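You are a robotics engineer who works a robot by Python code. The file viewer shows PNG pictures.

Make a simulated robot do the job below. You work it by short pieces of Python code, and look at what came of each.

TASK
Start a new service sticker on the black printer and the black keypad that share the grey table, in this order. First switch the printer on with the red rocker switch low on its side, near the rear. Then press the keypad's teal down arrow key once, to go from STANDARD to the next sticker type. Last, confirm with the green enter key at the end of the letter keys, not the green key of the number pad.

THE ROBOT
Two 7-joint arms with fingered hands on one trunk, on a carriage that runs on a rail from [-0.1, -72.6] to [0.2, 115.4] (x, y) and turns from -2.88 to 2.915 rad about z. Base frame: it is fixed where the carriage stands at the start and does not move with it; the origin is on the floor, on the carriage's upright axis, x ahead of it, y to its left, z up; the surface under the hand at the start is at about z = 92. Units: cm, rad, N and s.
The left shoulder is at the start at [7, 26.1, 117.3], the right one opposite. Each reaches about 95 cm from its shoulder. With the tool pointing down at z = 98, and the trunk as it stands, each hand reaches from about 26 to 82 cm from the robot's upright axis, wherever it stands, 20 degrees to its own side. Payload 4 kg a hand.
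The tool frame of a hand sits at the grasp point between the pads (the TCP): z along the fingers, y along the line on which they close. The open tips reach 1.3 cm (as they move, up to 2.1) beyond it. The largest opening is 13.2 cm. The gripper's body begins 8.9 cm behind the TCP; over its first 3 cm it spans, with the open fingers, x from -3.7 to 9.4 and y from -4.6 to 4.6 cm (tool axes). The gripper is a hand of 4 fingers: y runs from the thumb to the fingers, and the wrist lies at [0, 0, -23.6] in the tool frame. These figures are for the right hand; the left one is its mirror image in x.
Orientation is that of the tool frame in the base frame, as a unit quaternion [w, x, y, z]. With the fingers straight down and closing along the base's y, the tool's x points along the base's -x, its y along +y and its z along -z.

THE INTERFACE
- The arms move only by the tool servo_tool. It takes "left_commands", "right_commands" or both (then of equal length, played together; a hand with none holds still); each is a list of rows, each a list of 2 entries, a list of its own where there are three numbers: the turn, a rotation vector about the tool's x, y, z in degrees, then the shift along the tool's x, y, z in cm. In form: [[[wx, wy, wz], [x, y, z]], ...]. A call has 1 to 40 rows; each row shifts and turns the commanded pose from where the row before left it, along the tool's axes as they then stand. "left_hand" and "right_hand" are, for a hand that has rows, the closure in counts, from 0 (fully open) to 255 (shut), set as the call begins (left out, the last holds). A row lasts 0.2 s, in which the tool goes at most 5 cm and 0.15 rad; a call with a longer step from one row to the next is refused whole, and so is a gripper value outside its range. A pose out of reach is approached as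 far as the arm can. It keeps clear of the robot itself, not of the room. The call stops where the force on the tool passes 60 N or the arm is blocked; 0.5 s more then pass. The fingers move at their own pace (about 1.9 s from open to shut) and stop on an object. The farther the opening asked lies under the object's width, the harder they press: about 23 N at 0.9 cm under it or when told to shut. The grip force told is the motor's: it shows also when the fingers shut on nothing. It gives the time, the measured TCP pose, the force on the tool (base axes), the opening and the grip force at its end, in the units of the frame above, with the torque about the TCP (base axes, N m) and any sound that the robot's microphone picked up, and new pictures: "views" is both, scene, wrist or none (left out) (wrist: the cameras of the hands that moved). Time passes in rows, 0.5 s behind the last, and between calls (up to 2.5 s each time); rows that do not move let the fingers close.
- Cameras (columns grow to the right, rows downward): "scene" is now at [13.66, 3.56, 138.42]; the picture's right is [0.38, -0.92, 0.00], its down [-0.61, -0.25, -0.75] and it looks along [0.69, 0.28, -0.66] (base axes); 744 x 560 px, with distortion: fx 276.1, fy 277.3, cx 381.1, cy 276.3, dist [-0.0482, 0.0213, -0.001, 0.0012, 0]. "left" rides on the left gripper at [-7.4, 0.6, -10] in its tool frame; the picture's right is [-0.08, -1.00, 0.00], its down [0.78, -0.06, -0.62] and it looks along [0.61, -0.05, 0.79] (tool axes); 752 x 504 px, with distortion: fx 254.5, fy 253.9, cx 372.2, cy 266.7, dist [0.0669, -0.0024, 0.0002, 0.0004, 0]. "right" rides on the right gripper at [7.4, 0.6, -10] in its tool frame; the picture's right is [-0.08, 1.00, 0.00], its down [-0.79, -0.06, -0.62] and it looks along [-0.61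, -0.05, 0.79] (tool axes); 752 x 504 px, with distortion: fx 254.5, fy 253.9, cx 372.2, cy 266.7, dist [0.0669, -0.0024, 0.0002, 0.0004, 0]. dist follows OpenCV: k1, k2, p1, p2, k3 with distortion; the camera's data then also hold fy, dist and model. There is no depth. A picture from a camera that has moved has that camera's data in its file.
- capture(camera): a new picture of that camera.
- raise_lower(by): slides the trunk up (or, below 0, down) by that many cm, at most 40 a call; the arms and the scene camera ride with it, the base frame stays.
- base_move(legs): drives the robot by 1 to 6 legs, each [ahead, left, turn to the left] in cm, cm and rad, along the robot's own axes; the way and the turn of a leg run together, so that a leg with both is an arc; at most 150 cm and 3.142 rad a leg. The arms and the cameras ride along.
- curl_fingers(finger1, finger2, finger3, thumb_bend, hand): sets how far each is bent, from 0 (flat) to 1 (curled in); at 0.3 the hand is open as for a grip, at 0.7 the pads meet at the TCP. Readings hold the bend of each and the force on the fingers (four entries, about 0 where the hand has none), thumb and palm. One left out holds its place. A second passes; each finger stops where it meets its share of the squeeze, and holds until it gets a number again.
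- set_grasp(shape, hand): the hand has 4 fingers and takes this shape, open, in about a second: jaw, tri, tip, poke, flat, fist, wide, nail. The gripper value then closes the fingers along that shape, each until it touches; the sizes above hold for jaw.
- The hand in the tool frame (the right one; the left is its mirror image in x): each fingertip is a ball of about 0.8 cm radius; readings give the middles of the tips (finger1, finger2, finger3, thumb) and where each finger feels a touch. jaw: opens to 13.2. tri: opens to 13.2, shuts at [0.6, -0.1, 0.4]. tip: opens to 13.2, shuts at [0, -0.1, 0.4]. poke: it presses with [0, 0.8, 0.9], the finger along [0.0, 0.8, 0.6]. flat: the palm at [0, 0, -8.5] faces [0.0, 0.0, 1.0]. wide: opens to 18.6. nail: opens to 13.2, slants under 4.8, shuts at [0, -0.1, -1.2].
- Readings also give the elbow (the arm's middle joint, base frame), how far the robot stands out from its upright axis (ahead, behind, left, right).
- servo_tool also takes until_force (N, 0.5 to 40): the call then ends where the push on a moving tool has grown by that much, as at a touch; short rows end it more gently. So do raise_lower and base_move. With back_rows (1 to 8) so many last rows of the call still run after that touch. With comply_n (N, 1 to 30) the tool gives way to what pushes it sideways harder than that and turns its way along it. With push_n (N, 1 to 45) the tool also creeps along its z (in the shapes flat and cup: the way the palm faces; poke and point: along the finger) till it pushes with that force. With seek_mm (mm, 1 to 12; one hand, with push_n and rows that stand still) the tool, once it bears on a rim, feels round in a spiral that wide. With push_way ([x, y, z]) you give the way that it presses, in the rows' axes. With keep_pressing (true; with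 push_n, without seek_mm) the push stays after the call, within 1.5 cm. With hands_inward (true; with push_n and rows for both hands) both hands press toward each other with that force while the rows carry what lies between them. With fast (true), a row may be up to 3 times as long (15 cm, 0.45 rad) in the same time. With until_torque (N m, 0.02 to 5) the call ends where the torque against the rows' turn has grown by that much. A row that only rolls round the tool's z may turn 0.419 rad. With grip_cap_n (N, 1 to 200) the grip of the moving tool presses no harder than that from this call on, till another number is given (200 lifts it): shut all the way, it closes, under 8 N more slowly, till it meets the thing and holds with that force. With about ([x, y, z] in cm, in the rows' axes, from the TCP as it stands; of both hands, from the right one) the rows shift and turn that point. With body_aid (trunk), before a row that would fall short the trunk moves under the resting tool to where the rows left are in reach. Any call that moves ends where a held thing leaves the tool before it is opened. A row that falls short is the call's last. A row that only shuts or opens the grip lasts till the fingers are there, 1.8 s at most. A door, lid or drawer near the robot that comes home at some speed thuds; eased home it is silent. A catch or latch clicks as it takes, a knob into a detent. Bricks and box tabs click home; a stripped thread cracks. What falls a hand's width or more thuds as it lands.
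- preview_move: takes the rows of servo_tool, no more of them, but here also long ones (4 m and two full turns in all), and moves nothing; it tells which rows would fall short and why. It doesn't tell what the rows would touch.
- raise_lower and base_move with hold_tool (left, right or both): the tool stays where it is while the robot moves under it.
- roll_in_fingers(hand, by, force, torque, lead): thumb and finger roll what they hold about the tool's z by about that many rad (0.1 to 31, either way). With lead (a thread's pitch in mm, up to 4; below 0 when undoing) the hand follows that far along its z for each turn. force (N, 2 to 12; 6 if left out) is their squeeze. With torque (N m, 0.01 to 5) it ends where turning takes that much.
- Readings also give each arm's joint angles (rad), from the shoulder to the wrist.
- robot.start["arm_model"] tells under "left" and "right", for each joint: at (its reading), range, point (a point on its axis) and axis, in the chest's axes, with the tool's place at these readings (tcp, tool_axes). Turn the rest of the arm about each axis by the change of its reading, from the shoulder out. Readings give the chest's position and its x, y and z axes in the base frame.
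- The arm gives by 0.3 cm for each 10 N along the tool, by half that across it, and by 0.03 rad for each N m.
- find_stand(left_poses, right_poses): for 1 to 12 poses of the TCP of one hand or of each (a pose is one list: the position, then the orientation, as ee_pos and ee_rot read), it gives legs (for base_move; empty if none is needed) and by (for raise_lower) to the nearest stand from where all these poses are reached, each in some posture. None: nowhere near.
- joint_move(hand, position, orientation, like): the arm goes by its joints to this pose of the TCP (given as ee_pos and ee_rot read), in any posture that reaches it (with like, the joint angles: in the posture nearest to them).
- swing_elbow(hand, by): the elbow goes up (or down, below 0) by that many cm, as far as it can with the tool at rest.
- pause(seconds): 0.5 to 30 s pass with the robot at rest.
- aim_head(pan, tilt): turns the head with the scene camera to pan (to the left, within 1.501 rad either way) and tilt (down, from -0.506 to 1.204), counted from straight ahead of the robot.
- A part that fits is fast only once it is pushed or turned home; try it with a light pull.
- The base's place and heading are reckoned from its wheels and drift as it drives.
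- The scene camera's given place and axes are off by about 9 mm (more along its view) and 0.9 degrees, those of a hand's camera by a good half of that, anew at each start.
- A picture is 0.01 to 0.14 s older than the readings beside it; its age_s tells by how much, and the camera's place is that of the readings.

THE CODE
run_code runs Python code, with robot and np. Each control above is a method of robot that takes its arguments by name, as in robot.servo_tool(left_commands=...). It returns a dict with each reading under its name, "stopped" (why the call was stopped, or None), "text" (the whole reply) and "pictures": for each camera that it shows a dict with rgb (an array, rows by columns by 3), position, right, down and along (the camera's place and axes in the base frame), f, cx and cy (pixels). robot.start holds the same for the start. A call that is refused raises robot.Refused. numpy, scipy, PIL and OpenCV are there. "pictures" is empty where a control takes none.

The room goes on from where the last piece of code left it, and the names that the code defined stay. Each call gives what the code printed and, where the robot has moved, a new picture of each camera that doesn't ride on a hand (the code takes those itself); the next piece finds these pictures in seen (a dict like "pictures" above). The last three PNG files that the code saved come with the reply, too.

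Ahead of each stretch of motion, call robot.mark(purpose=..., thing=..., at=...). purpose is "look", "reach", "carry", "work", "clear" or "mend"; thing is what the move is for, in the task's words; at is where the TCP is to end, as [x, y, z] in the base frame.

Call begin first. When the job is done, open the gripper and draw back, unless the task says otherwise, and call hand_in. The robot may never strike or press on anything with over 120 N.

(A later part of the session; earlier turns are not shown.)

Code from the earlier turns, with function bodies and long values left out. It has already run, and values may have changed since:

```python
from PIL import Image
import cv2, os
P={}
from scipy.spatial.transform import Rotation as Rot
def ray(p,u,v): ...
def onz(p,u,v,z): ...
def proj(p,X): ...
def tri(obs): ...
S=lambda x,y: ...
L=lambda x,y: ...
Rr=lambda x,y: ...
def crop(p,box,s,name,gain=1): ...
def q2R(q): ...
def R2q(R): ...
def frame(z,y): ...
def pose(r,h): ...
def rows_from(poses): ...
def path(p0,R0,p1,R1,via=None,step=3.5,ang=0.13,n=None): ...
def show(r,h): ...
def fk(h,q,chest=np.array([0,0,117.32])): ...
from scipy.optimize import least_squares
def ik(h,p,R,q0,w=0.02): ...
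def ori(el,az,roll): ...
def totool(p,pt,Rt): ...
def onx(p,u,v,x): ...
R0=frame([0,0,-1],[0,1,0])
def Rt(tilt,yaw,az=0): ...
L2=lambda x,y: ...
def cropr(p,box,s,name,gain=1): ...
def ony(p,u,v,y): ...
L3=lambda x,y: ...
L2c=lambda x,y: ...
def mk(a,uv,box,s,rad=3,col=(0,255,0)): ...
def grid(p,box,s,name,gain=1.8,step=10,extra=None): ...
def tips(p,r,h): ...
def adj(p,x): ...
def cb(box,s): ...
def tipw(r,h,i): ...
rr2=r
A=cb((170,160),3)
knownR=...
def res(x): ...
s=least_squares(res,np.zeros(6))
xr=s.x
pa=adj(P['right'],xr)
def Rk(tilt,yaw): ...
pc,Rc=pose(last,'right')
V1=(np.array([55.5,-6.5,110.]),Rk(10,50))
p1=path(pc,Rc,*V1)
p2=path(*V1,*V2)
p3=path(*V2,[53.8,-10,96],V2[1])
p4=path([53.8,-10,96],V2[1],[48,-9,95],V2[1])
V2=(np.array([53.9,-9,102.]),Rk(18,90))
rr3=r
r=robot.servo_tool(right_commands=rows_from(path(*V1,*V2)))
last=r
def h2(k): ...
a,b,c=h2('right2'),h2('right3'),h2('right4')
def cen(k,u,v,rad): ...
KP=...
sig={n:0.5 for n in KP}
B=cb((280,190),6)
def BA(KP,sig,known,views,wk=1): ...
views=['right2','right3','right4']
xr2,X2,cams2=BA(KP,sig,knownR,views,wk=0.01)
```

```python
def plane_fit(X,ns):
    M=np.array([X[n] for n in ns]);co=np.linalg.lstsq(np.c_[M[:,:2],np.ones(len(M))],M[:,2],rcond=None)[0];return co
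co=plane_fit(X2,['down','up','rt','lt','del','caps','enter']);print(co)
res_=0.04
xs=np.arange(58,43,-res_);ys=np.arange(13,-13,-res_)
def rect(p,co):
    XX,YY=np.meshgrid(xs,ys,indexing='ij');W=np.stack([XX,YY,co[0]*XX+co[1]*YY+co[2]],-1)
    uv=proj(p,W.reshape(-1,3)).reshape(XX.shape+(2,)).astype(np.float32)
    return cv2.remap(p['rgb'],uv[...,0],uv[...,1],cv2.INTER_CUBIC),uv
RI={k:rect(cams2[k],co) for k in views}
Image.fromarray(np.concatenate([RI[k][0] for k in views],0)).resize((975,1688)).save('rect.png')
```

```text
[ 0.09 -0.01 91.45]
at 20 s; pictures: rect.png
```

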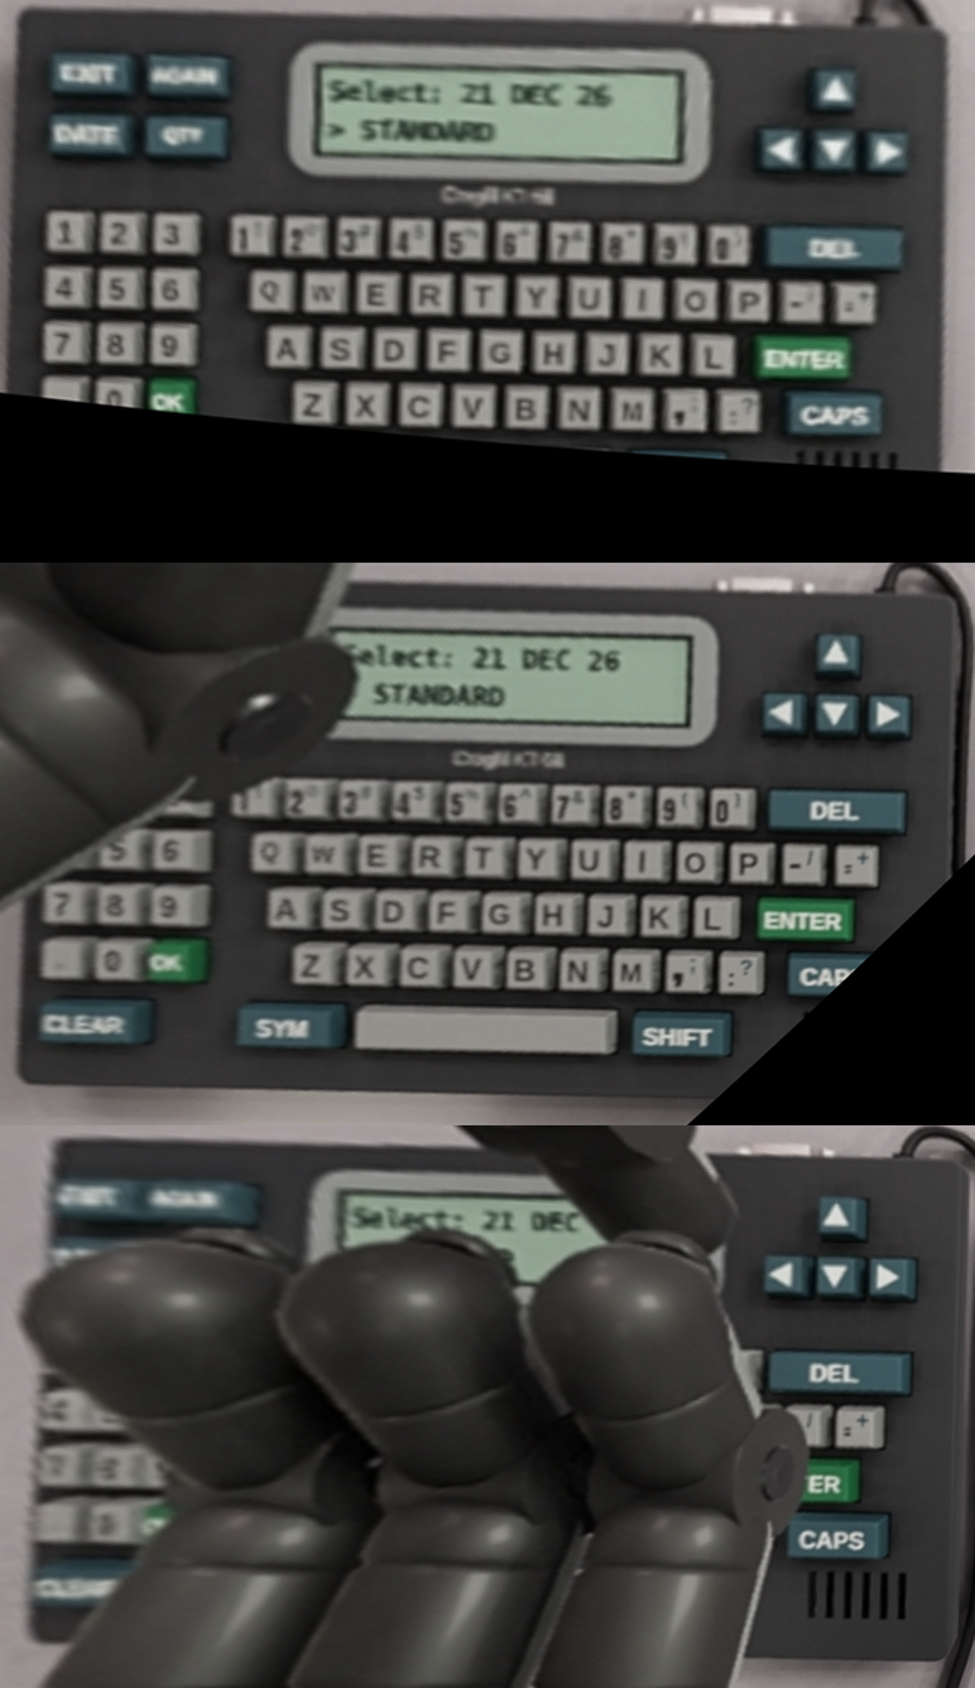

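```python
def match(k0,k1,x,y,hw,hh,x1=None,sr=14):
    g0=cv2.GaussianBlur(RI[k0][0][...,0].astype(np.float32),(0,0),2 if k0!='right2' else .5);g1=cv2.GaussianBlur(RI[k1][0][...,0].astype(np.float32),(0,0),2 if k1!='right2' else .5)
    T=g0[y-hh:y+hh+1,x-hw:x+hw+1];Sg=g1[y-hh-sr:y+hh+sr+1,x-hw-sr:x+hw+sr+1]
    m=cv2.matchTemplate(Sg,T,cv2.TM_CCOEFF_NORMED);j,i=np.unravel_index(m.argmax(),m.shape)
    dx=dy=0
    if 0<i<2*sr and 0<j<2*sr:
        dx=.5*(m[j,i-1]-m[j,i+1])/(m[j,i-1]-2*m[j,i]+m[j,i+1]);dy=.5*(m[j-1,i]-m[j+1,i])/(m[j-1,i]-2*m[j,i]+m[j+1,i])
    xx,yy=x+i-sr+dx,y+j-sr+dy
    uv=cv2.getRectSubPix(RI[k1][1][...,0].copy(),(1,1),(float(xx),float(yy)))[0,0],cv2.getRectSubPix(RI[k1][1][...,1].copy(),(1,1),(float(xx),float(yy)))[0,0]
    return (k1,float(uv[0]),float(uv[1])),m.max(),(round(xx-x,1),round(yy-y,1))
f_=lambda x,y:(int(round(x/1.5)),int(round(y/1.5)))
spec={'down':(834,151,13,13,1,1,3),'up':(834,91,13,13,1,1,3),'rt':(887,152,13,13,1,1,3),'lt':(781,150,13,13,1,1,3),'del':(834,248,22,11,1,1,3),'enter':(803,358,28,10,1,0,3),'caps':(834,414,25,11,0,1,3),
'sel':(370,91,22,10,0,1,14),'d21':(475,93,14,10,1,1,14),'dec':(535,95,18,10,1,1,14),'d26':(594,96,14,10,1,0,14),'ag':(185,76,22,8,0,1,6),
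'Q':(269,291,8,9,1,0,3),'E':(376,295,8,9,1,0,3),'T':(483,296,8,9,1,0,3),'U':(588,299,8,9,1,0,3),'P':(749,302,8,9,1,0,3),'A':(286,349,8,9,1,0,3),'G':(499,353,8,9,1,0,3),'K':(660,356,8,9,1,0,3),'Z':(312,405,8,9,1,0,3),'V':(472,408,8,9,1,0,3),'M':(632,412,8,9,1,0,3),'n7':(61,344,7,9,1,0,3),'n9':(168,346,7,9,1,0,3),'ok':(168,401,11,8,1,0,3)}
KP2={};sg2={}
for n,(x,y,hw,hh,u3,u4,sr) in spec.items():
    x,y=f_(x,y);o=[('right2',*map(float,RI['right2'][1][y,x]))];inf=[]
    for k,u in(('right3',u3),('right4',u4)):
        if u:
            ob,sc,d=match('right2',k,x,y,hw,hh,sr=max(sr,5)+4);inf.append((round(float(sc),2),tuple(map(float,d))))
            if sc>.7:o.append(ob)
    print(n,inf)
    if len(o)>1:KP2[n]=o;sg2[n]=.25
for n in('tc','door'):KP2[n]=KP[n];sg2[n]=.7
xr1,X1,cams=BA(KP2,sg2,knownR,views,wk=.5)
xr2,X2,cams2_=BA(KP2,sg2,knownR,views,wk=0.01)
```

```text
down [(0.99, (0.1, 0.1)), (0.99, (0.2, 0.0))]
up [(0.99, (0.3, 0.2)), (0.99, (0.4, 0.3))]
rt [(0.99, (-0.2, -0.1)), (0.99, (-0.4, -0.1))]
lt [(0.99, (0.1, -0.0)), (0.98, (0.0, -0.3))]
del [(0.97, (-0.1, -0.4)), (0.97, (-0.7, -0.6))]
enter [(0.96, (-0.8, -0.7))]
caps [(0.96, (-2.0, -0.6))]
sel [(0.76, (14.1, 0.5))]
d21 [(0.9, (7.4, 1.3)), (0.9, (14.1, 0.9))]
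dec [(0.93, (7.2, 1.5)), (0.8, (12.6, 1.7))]
d26 [(0.94, (6.8, 1.6))]
ag [(0.97, (0.2, -1.3))]
Q [(0.91, (0.2, -1.0))]
E [(0.87, (-0.2, -1.3))]
T [(0.95, (0.0, -1.1))]
U [(0.91, (-0.3, -1.0))]
P [(0.95, (-0.6, -0.8))]
A [(0.91, (-0.4, -1.5))]
G [(0.92, (-0.7, -1.2))]
K [(0.94, (-1.0, -0.8))]
Z [(0.87, (-1.1, -1.4))]
V [(0.92, (-0.7, -1.2))]
M [(0.91, (-1.0, -1.4))]
n7 [(0.91, (-0.1, -1.6))]
n9 [(0.86, (-0.5, -1.5))]
ok [(0.91, (-1.5, -1.1))]
cal [-0.55 -0.32  0.54  0.11 -0.36 -0.31] [0.12 0.11 0.2  0.23 0.32 0.36] rms 0.3497299083530653
[[-0.01 -0.01 -0.01  0.03 -0.07  0.05]
 [-0.07  0.02 -0.01 -0.02 -0.02 -0.02]
 [ 0.03  0.01  0.06 -0.01  0.05 -0.04]]
down [53.92 -9.16 95.64] [0.08 0.12 0.22]
up [55.54 -9.16 95.79] [0.08 0.11 0.22]
rt [ 53.92 -10.57  95.67] [0.09 0.12 0.22]
lt [53.96 -7.74 95.66] [0.08 0.12 0.22]
del [51.33 -9.16 95.44] [0.09 0.13 0.22]
enter [48.34 -8.3  95.22] [0.1  0.14 0.23]
caps [46.85 -9.16 95.08] [0.11 0.15 0.22]
sel [55.59  3.37 95.31] [0.11 0.14 0.24]
d21 [55.56  0.52 95.26] [0.1  0.13 0.23]
cal [-0.84  0.13  0.21  0.2  -0.19 -0.05] [0.17 0.29 0.47 0.26 0.31 0.35] rms 0.24232665823248753
[[-0.   -0.01 -0.    0.04 -0.03  0.06]
 [-0.01  0.03 -0.01 -0.03 -0.01 -0.01]
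 [ 0.01 -0.01  0.01  0.    0.04 -0.04]]
down [53.95 -9.18 96.4 ] [0.13 0.14 0.52]
up [55.56 -9.18 96.54] [0.13 0.14 0.52]
rt [ 53.96 -10.57  96.43] [0.13 0.15 0.52]
lt [54.   -7.77 96.41] [0.13 0.14 0.52]
del [51.39 -9.17 96.21] [0.14 0.15 0.52]
enter [48.42 -8.31 95.98] [0.15 0.16 0.53]
caps [46.94 -9.15 95.86] [0.16 0.17 0.52]
sel [55.65  3.28 96.02] [0.14 0.16 0.53]
d21 [55.61  0.44 95.98] [0.13 0.15 0.53]
at 20 s; pictures: none, as the robot has not moved
```

```python
pc,Rc=pose(last,'right');tipT=np.array([-0.035,0.04,0.44]);off=Rc@tipT
H=np.array([53.9,-9.17,98.2])-off
print(H,H-pc)
robot.mark(purpose="reach",thing="teal down arrow key",at=H.tolist())
r=robot.servo_tool(right_commands=rows_from(path(pc,Rc,H,Rc,n=4)));rr5=r;last=r;show(r,'right')
pc,Rc=pose(r,'right');print('tip',pc+Rc@tipT)
P['right5']=robot.capture(camera='right')['pictures']['right']
P['scene5']=robot.capture(camera='scene')['pictures']['scene']
p=adj(P['right5'],xr1)
ex=[(proj(p,X1[n])[0],1,(255,0,0)) for n in('down','up','rt','lt','del')]+tips(p,r,'right')[3:]
grid(p,(320,170,500,320),7,'b.png',gain=1.5,extra=ex)
crop(P['scene5'],(490,290,590,370),12,'s.png',1.4)
```

```text
[53.8  -9.21 98.63] [-0.04 -0.05 -3.37]
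stopped None
time_s 21.0
right_ee_pos [53.79, -9.26, 98.53]
right_ee_rot [0.109, -0.698, 0.7, -0.108]
right_wrist_force [-0.1, 0.6, -0.5]
right_torque [0.02, 0.04, 0.01]
right_gripper_width 0.01
right_finger_force 0.1
right_shape poke
right_bend [0.81, 0.81, 0.81, 0.34]
right_finger forces [0.0, 0.0, 0.1, 0.0, 0.1, 0.0]
right_fingertips [[2.29, 1.1, -3.35], [0.02, 1.11, -3.21], [-2.21, 1.05, -3.3], [-0.07, 0.06, 0.44]]
right_joint angles [1.751, 0.517, -1.642, 1.813, -1.71, 1.468, 1.311]
right_elbow [40.51, -41.86, 123.44]
right joints allow a turn about the tool's z of [1.745, -4.189]
chest position [-0.0, 0.09, 117.33]
tip [53.89 -9.22 98.1 ]
at 21 s; pictures: scene, b.png, s.png
```

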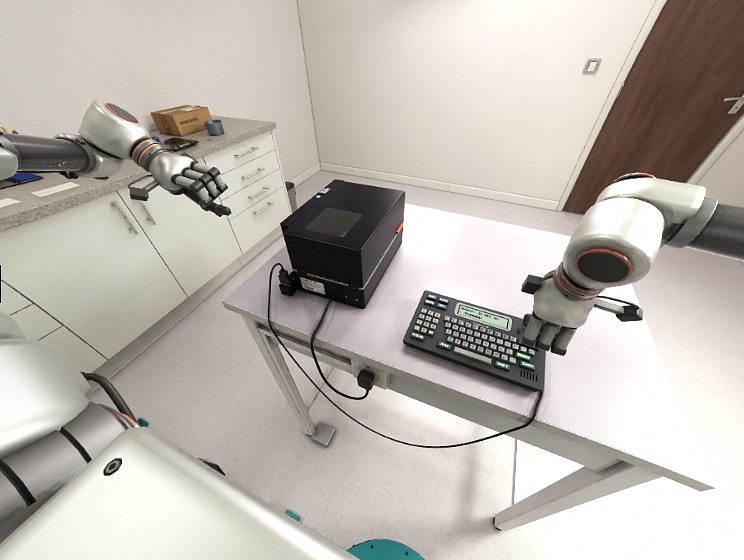

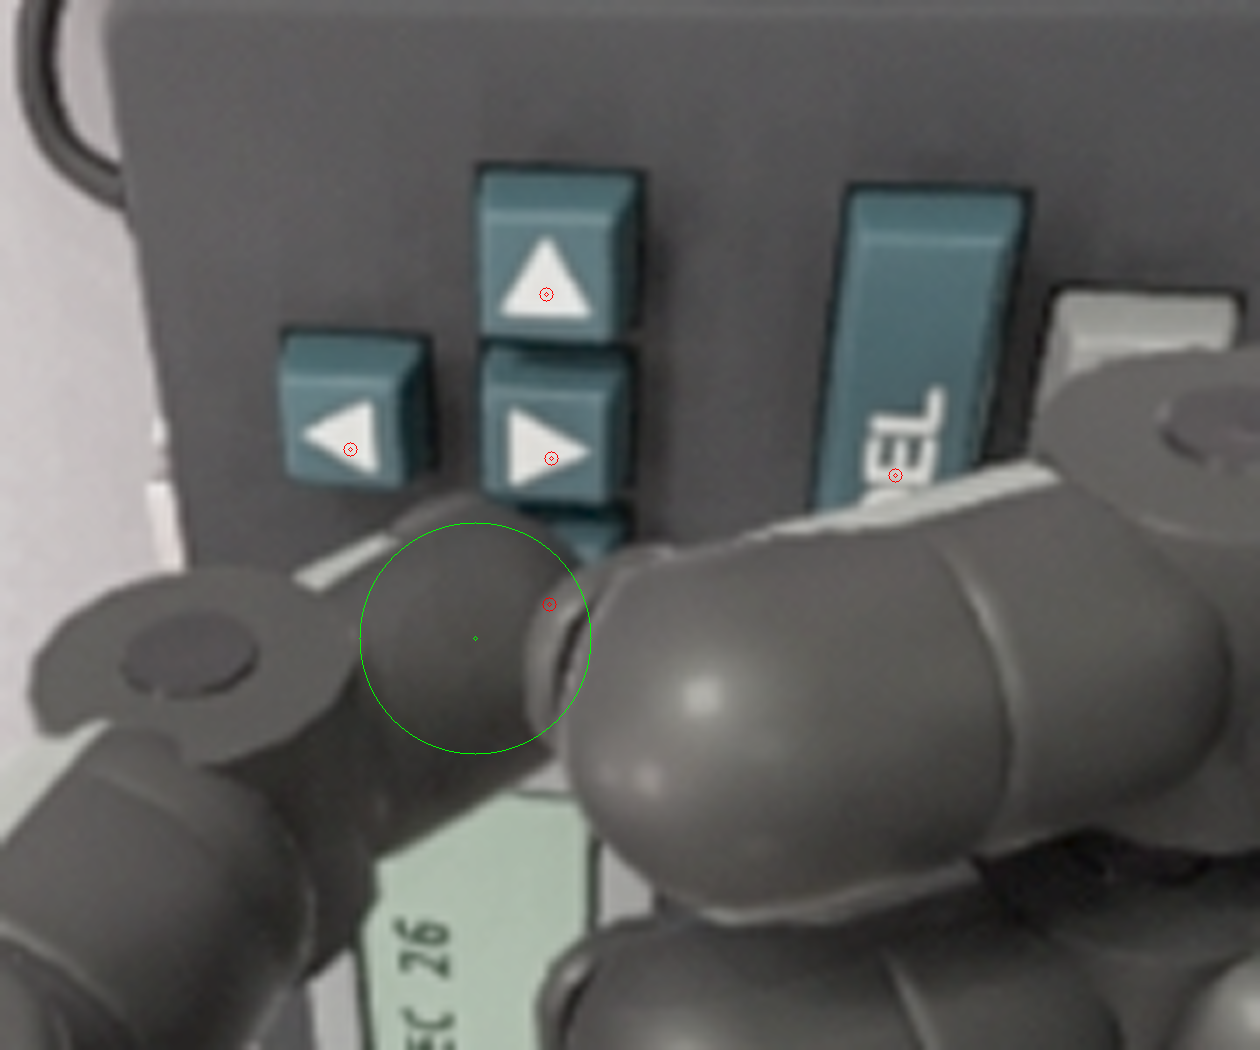

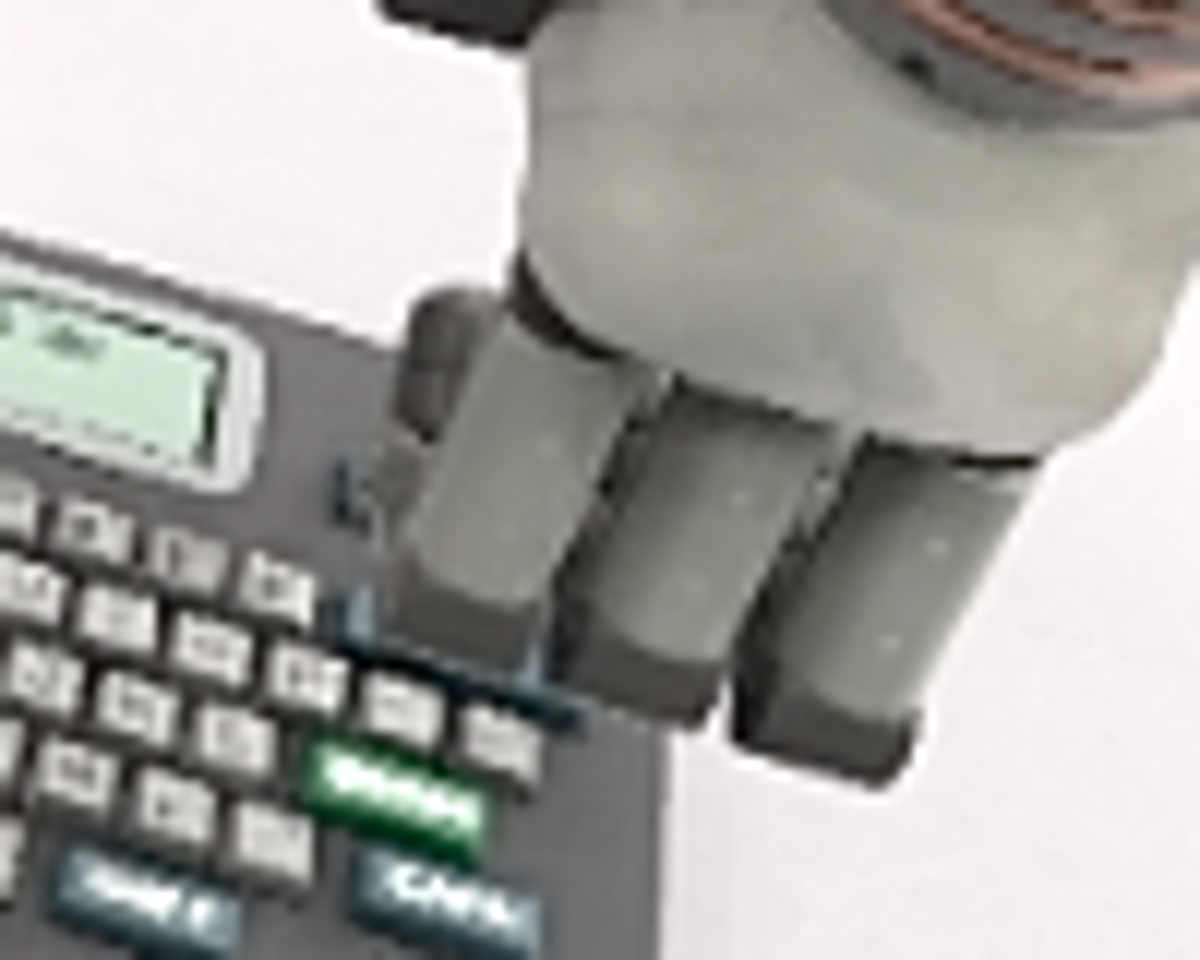

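```python
RI['right5']=rect(adj(P['right5'],xr2),co)
KP3={n:list(o) for n,o in KP2.items()}
for n in('down','up','rt'):
    x,y,hw,hh,*_=spec[n];x,y=f_(x,y)
    ob,sc,d=match('right2','right5',x,y,hw,hh,sr=10);print(n,sc,d);KP3[n].append(ob)
ob,sc,d=match('right2','right5',*f_(594,96),14,10,sr=24);print(sc,d)
if sc>.8:KP3['d26'].append(ob)
views=['right2','right3','right4','right5']
for wk in(1,.4,.01):
    xx,XX,cc=BA(KP3,sg2,knownR,views,wk=wk)
    if wk==.4:xr3,X3,cams3=xx,XX,cc
```

```text
down 0.9838599 (np.float64(3.2), np.float64(1.4))
up 0.98694414 (np.float64(3.7), np.float64(2.1))
rt 0.9852804 (np.float64(2.2), np.float64(1.4))
0.9369878 (np.float64(20.8), np.float64(4.9))
cal [-0.53 -0.34  0.51  0.12 -0.34 -0.4 ] [0.09 0.08 0.13 0.2  0.29 0.31] rms 0.4489708672986964
[[-0.02 -0.   -0.02  0.02 -0.1   0.04]
 [-0.09  0.01 -0.02 -0.02 -0.02 -0.01]
 [ 0.03 -0.01  0.05  0.01  0.05 -0.04]
 [ 0.    0.04  0.02 -0.02  0.   -0.  ]]
down [53.9  -9.2  95.58] [0.06 0.09 0.16]
up [55.53 -9.2  95.72] [0.06 0.09 0.16]
rt [ 53.91 -10.62  95.6 ] [0.06 0.09 0.16]
lt [53.94 -7.78 95.59] [0.06 0.09 0.16]
del [51.31 -9.21 95.37] [0.06 0.1  0.16]
enter [48.31 -8.35 95.16] [0.07 0.11 0.18]
caps [46.81 -9.21 95.01] [0.07 0.12 0.16]
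sel [55.56  3.36 95.24] [0.09 0.11 0.17]
d21 [55.53  0.5  95.19] [0.08 0.11 0.17]
cal [-0.6  -0.28  0.55  0.15 -0.28 -0.38] [0.13 0.12 0.23 0.23 0.32 0.38] rms 0.3327850691401099
[[-0.01 -0.01 -0.01  0.02 -0.07  0.05]
 [-0.07  0.01 -0.02 -0.01 -0.02 -0.02]
 [ 0.02 -0.02  0.03  0.01  0.05 -0.04]
 [ 0.    0.04  0.01 -0.02  0.   -0.  ]]
down [53.95 -9.19 95.67] [0.08 0.13 0.24]
up [55.57 -9.18 95.81] [0.08 0.12 0.24]
rt [ 53.95 -10.6   95.69] [0.08 0.13 0.25]
lt [53.98 -7.77 95.68] [0.08 0.13 0.25]
del [51.36 -9.19 95.47] [0.09 0.14 0.24]
enter [48.37 -8.34 95.25] [0.1  0.15 0.25]
caps [46.88 -9.19 95.11] [0.1  0.16 0.24]
sel [55.6   3.35 95.31] [0.12 0.14 0.26]
d21 [55.57  0.49 95.27] [0.1  0.13 0.25]
cal [-0.85  0.16  0.17  0.22 -0.18 -0.08] [0.16 0.28 0.45 0.25 0.3  0.35] rms 0.24532405888970357
[[ 0.   -0.01 -0.    0.03 -0.03  0.06]
 [-0.02  0.02 -0.   -0.02 -0.02 -0.02]
 [ 0.01 -0.04  0.01  0.02  0.04 -0.04]
 [-0.    0.03  0.   -0.02 -0.    0.  ]]
down [53.96 -9.2  96.41] [0.13 0.14 0.51]
up [55.57 -9.2  96.54] [0.12 0.14 0.51]
rt [ 53.96 -10.6   96.44] [0.13 0.14 0.51]
lt [54.   -7.79 96.42] [0.13 0.14 0.51]
del [51.39 -9.2  96.22] [0.13 0.15 0.51]
enter [48.42 -8.34 95.99] [0.14 0.16 0.51]
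caps [46.93 -9.18 95.87] [0.15 0.17 0.51]
sel [55.64  3.27 96.02] [0.13 0.15 0.51]
d21 [55.6   0.43 95.99] [0.13 0.15 0.51]
at 21 s; pictures: none, as the robot has not moved
```

```python
pc,Rc=pose(last,'right')
def press_rows(Rc,first,n,step,backs):
    dn=lambda v:[[0,0,0],(Rc.T@np.array(v,float)).tolist()]
    return [dn(v) for v in first]+[dn([0,0,-step])]*n+[dn([0,0,b]) for b in backs]
rows=press_rows(Rc,[[0,0.02,-0.35]],14,0.15,[0.7,0.8,0.7])
robot.mark(purpose="work",thing="teal down arrow key",at=(pc+[0,0,-1.8]).tolist())
r=robot.servo_tool(right_commands=rows,until_force=4.5,back_rows=3);last=r;rr6=r
print(r['text'])
P['right6']=robot.capture(camera='right')['pictures']['right']
P['scene6']=robot.capture(camera='scene')['pictures']['scene']
Image.fromarray(P['right6']['rgb'][170:440,300:560]).rotate(-90,expand=True).resize((1350,1300),Image.BICUBIC).save('b.png')
crop(P['scene6'],(440,290,560,370),11,'s.png',1.)
```

```text
time_s: 25.4
left_ee_pos: [50.08, 57.82, 110.0]
left_ee_rot: [0.414, 0.905, -0.04, 0.092]
left_wrist_force: [-0.1, 0.0, 0.6]
left_torque: [0.0, 0.01, -0.01]
left_gripper_width: 0.0
left_finger_force: 0.0
left_shape: poke
left_bend: [0.8, 0.81, 0.8, 0.34]
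left_finger forces: [0.0, 0.1, 0.0, 0.1, 0.1, 0.0]
left_fingertips: [[-2.32, 1.14, -3.28], [0.03, 1.08, -3.24], [2.35, 1.08, -3.29], [0.01, -0.01, 0.43]]
left_joint angles: [-0.499, 2.021, -0.152, 1.059, -0.056, 1.627, 0.81]
left_elbow: [17.47, 59.76, 129.53]
right_ee_pos: [53.71, -9.09, 98.87]
right_ee_rot: [0.109, -0.698, 0.7, -0.108]
right_wrist_force: [-0.2, -0.4, -1.1]
right_torque: [-0.02, 0.04, -0.01]
right_gripper_width: 0.01
right_finger_force: 0.0
right_shape: poke
right_bend: [0.81, 0.81, 0.81, 0.34]
right_finger forces: [0.0, 0.0, 0.1, 0.0, 0.1, 0.0]
right_fingertips: [[2.29, 1.1, -3.35], [0.02, 1.11, -3.21], [-2.21, 1.05, -3.3], [-0.07, 0.06, 0.44]]
right_joint angles: [1.751, 0.515, -1.632, 1.813, -1.709, 1.477, 1.311]
right_elbow: [40.33, -41.73, 122.96]
right joints allow a turn about the tool's z of: [1.745, -4.189]
a touch in row 14; it went on from row 16
trunk travel left (down, up): [-65.1, 28.9]
robot x, y, heading: [0.09, 0.3, -0.005]
stands out: [57.8, 21.8, 136.4, 93.7]
chest position: [-0.02, 0.09, 117.33]
chest axes: [[1.0, 0.0, 0.0], [0.0, 1.0, 0.0], [0.0, 0.0, 1.0]]
head pan, tilt: [0.391, 0.724]
heard: click
at 25 s; pictures: scene, b.png, s.png
```

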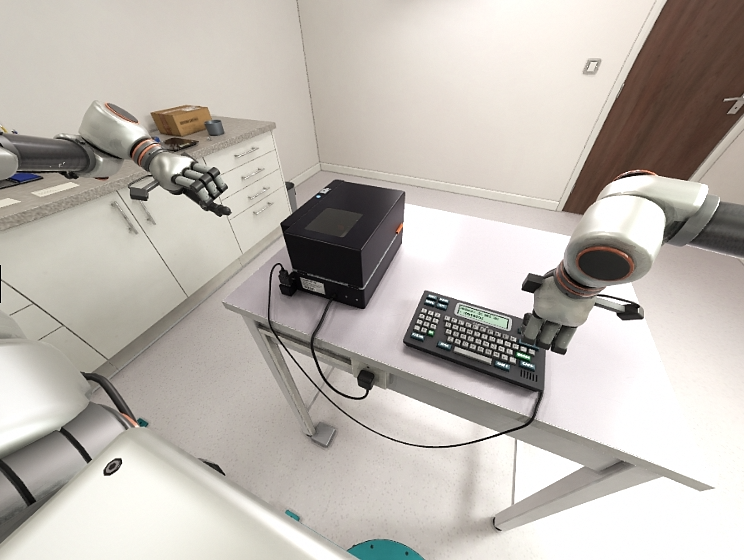

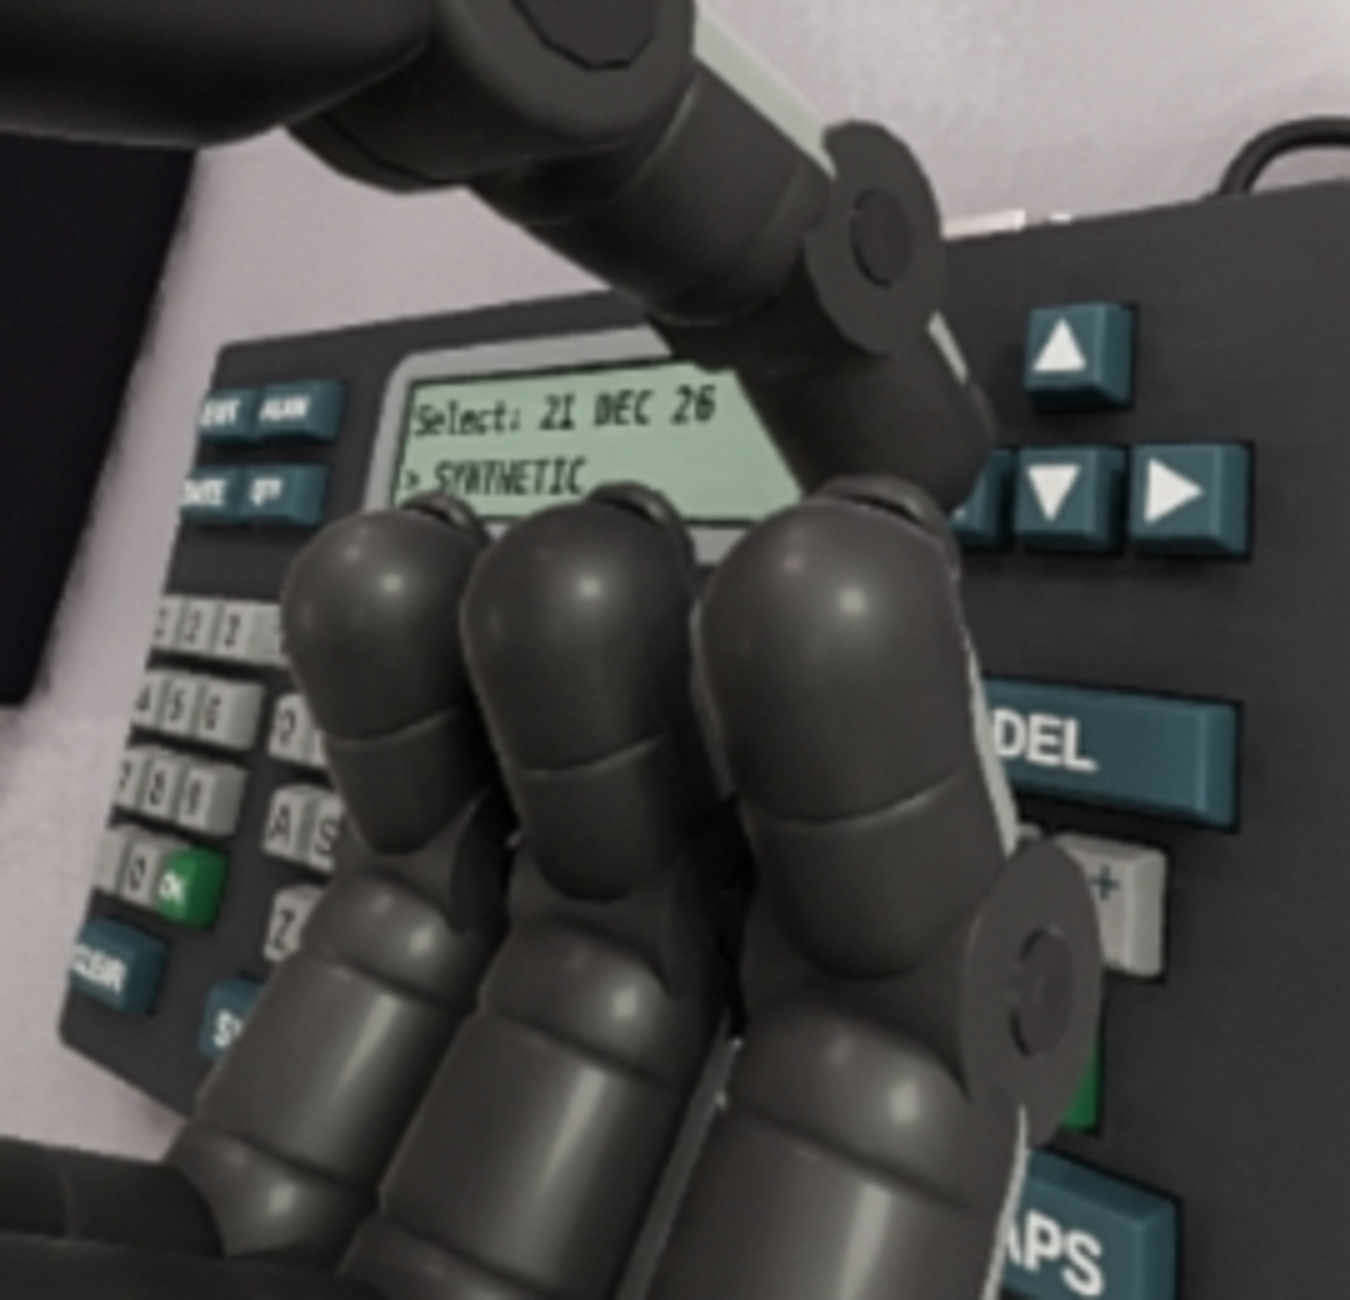

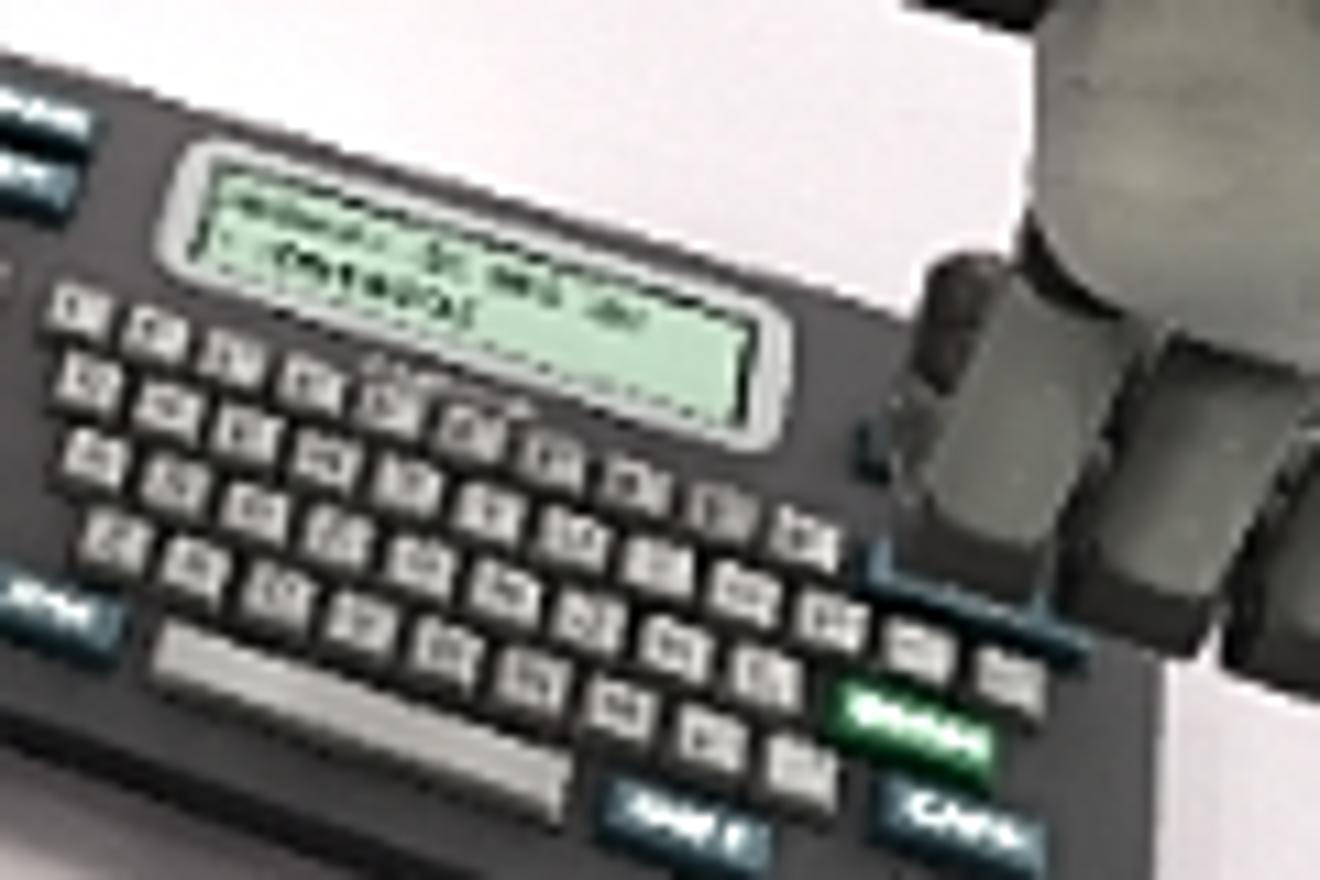

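```python
pc,Rc=pose(last,'right');off=Rc@tipT
H=np.array([48.33,-8.33,97.6])-off
robot.mark(purpose="reach",thing="green enter key",at=H.tolist())
r=robot.servo_tool(right_commands=rows_from(path(pc,Rc,H,Rc,via=[(pc[0]+H[0])/2-1,-8.6,99.2],n=5)));rr7=r;last=r;show(r,'right')
pc,Rc=pose(r,'right');print('tip',pc+Rc@tipT)
P['right7']=robot.capture(camera='right')['pictures']['right']
p=adj(P['right7'],xr3)
ex=[(proj(p,X3[n])[0],1,(255,0,0)) for n in('down','up','rt','lt','del','enter','caps')]+tips(p,r,'right')[3:]
grid(p,(250,170,480,330),6,'b.png',gain=1.5,extra=ex)
```

```text
stopped None
time_s 26.9
right_ee_pos [48.17, -8.43, 97.94]
right_ee_rot [0.109, -0.697, 0.7, -0.109]
right_wrist_force [-0.3, -0.1, -0.3]
right_torque [0.03, 0.01, -0.04]
right_gripper_width 0.01
right_finger_force 0.0
right_shape poke
right_bend [0.81, 0.81, 0.81, 0.34]
right_finger forces [0.0, 0.0, 0.0, 0.1, 0.1, 0.0]
right_fingertips [[2.29, 1.1, -3.35], [0.02, 1.11, -3.21], [-2.21, 1.05, -3.3], [-0.07, 0.06, 0.44]]
right_joint angles [1.747, 0.511, -1.628, 1.979, -1.726, 1.504, 1.48]
right_elbow [40.31, -41.42, 123.12]
right joints allow a turn about the tool's z of [1.571, -4.363]
chest position [-0.02, 0.09, 117.33]
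tip [48.27 -8.4  97.51]
at 27 s; pictures: scene, b.png
```

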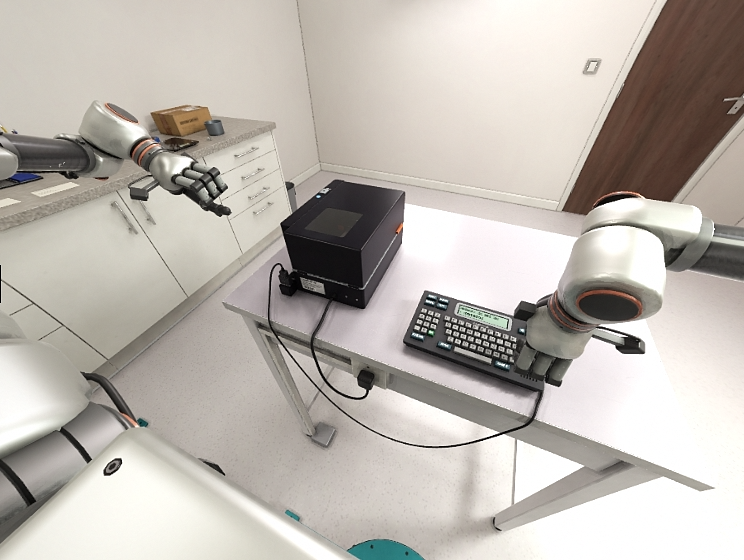

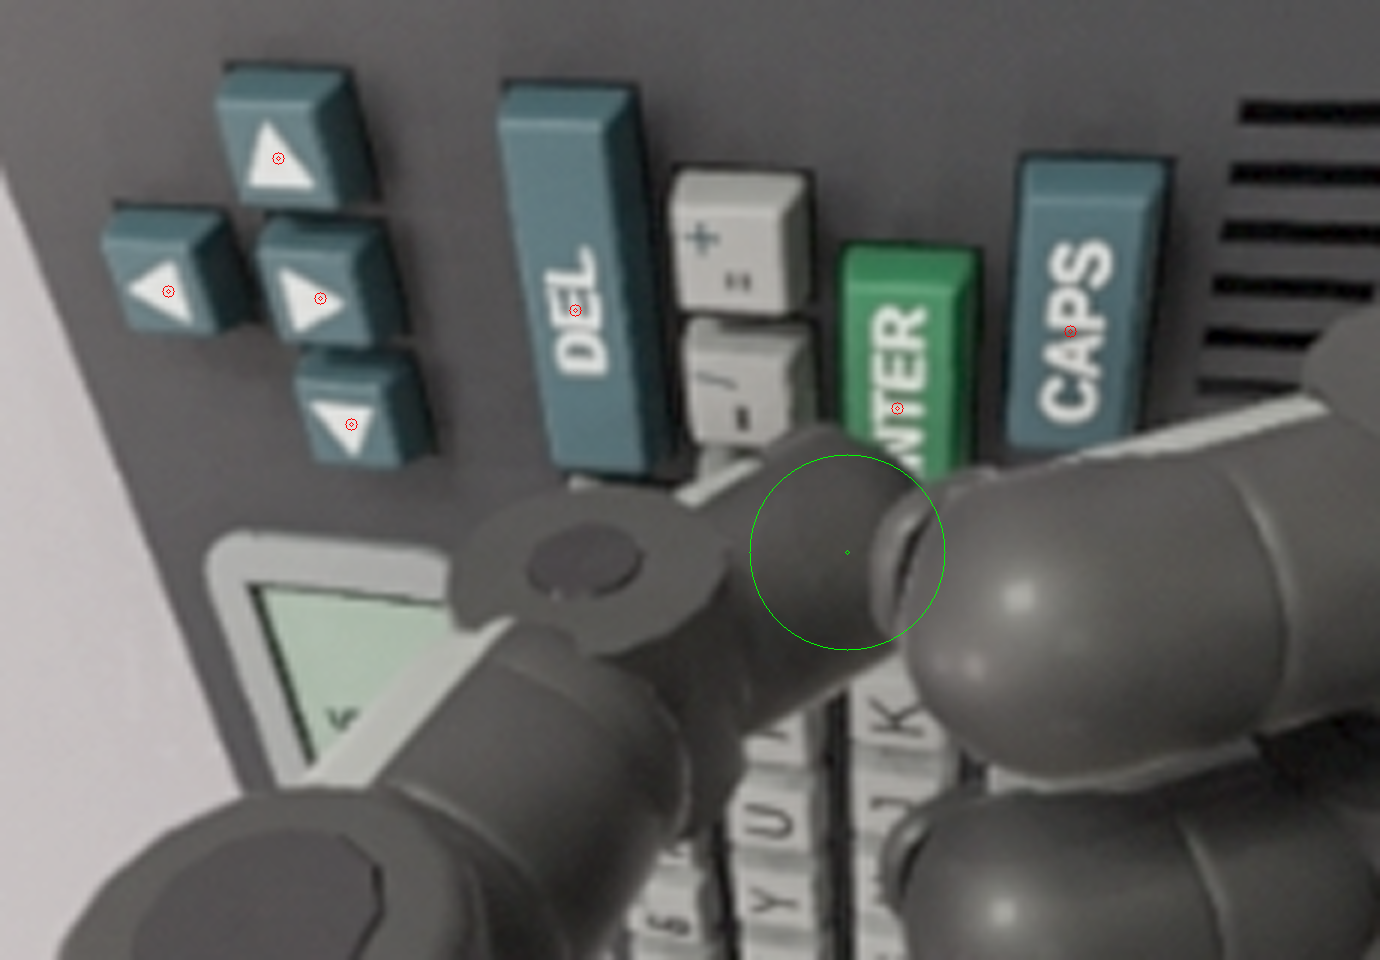

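```python
pc,Rc=pose(last,'right')
rows=press_rows(Rc,[[0.0,0.0,-0.35]],13,0.15,[0.7,0.8,0.7])
robot.mark(purpose="work",thing="green enter key",at=(pc+[0,0,-1.7]).tolist())
r=robot.servo_tool(right_commands=rows,until_force=4.5,back_rows=3);last=r
print('\n'.join(l for l in r['text'].split('\n') if not l.startswith('left')))
P['scene8']=robot.capture(camera='scene')['pictures']['scene']
crop(P['scene8'],(440,290,560,370),11,'s.png',1.)
P['right8']=robot.capture(camera='right')['pictures']['right']
Image.fromarray(P['right8']['rgb'][170:440,240:500]).rotate(-90,expand=True).resize((1080,1040),Image.BICUBIC).save('b.png')
```

```text
time_s: 30.9
right_ee_pos: [48.05, -8.43, 98.39]
right_ee_rot: [0.109, -0.698, 0.7, -0.108]
right_wrist_force: [1.1, 0.8, 0.3]
right_torque: [0.01, 0.0, -0.02]
right_gripper_width: 0.01
right_finger_force: 0.0
right_shape: poke
right_bend: [0.81, 0.81, 0.81, 0.34]
right_finger forces: [0.0, 0.1, 0.0, 0.1, 0.1, 0.0]
right_fingertips: [[2.29, 1.1, -3.35], [0.02, 1.11, -3.21], [-2.21, 1.05, -3.3], [-0.07, 0.06, 0.44]]
right_joint angles: [1.751, 0.511, -1.616, 1.981, -1.717, 1.515, 1.478]
right_elbow: [40.21, -41.65, 123.33]
right joints allow a turn about the tool's z of: [1.571, -4.363]
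a touch in row 13; it went on from row 15
trunk travel left (down, up): [-65.1, 28.9]
robot x, y, heading: [0.09, 0.3, -0.005]
stands out: [52.7, 21.8, 136.4, 93.7]
chest position: [-0.03, 0.09, 117.33]
chest axes: [[1.0, 0.0, 0.0001], [0.0, 1.0, 0.0], [-0.0001, 0.0, 1.0]]
head pan, tilt: [0.391, 0.724]
heard: click
at 31 s; pictures: scene, s.png, b.png
```

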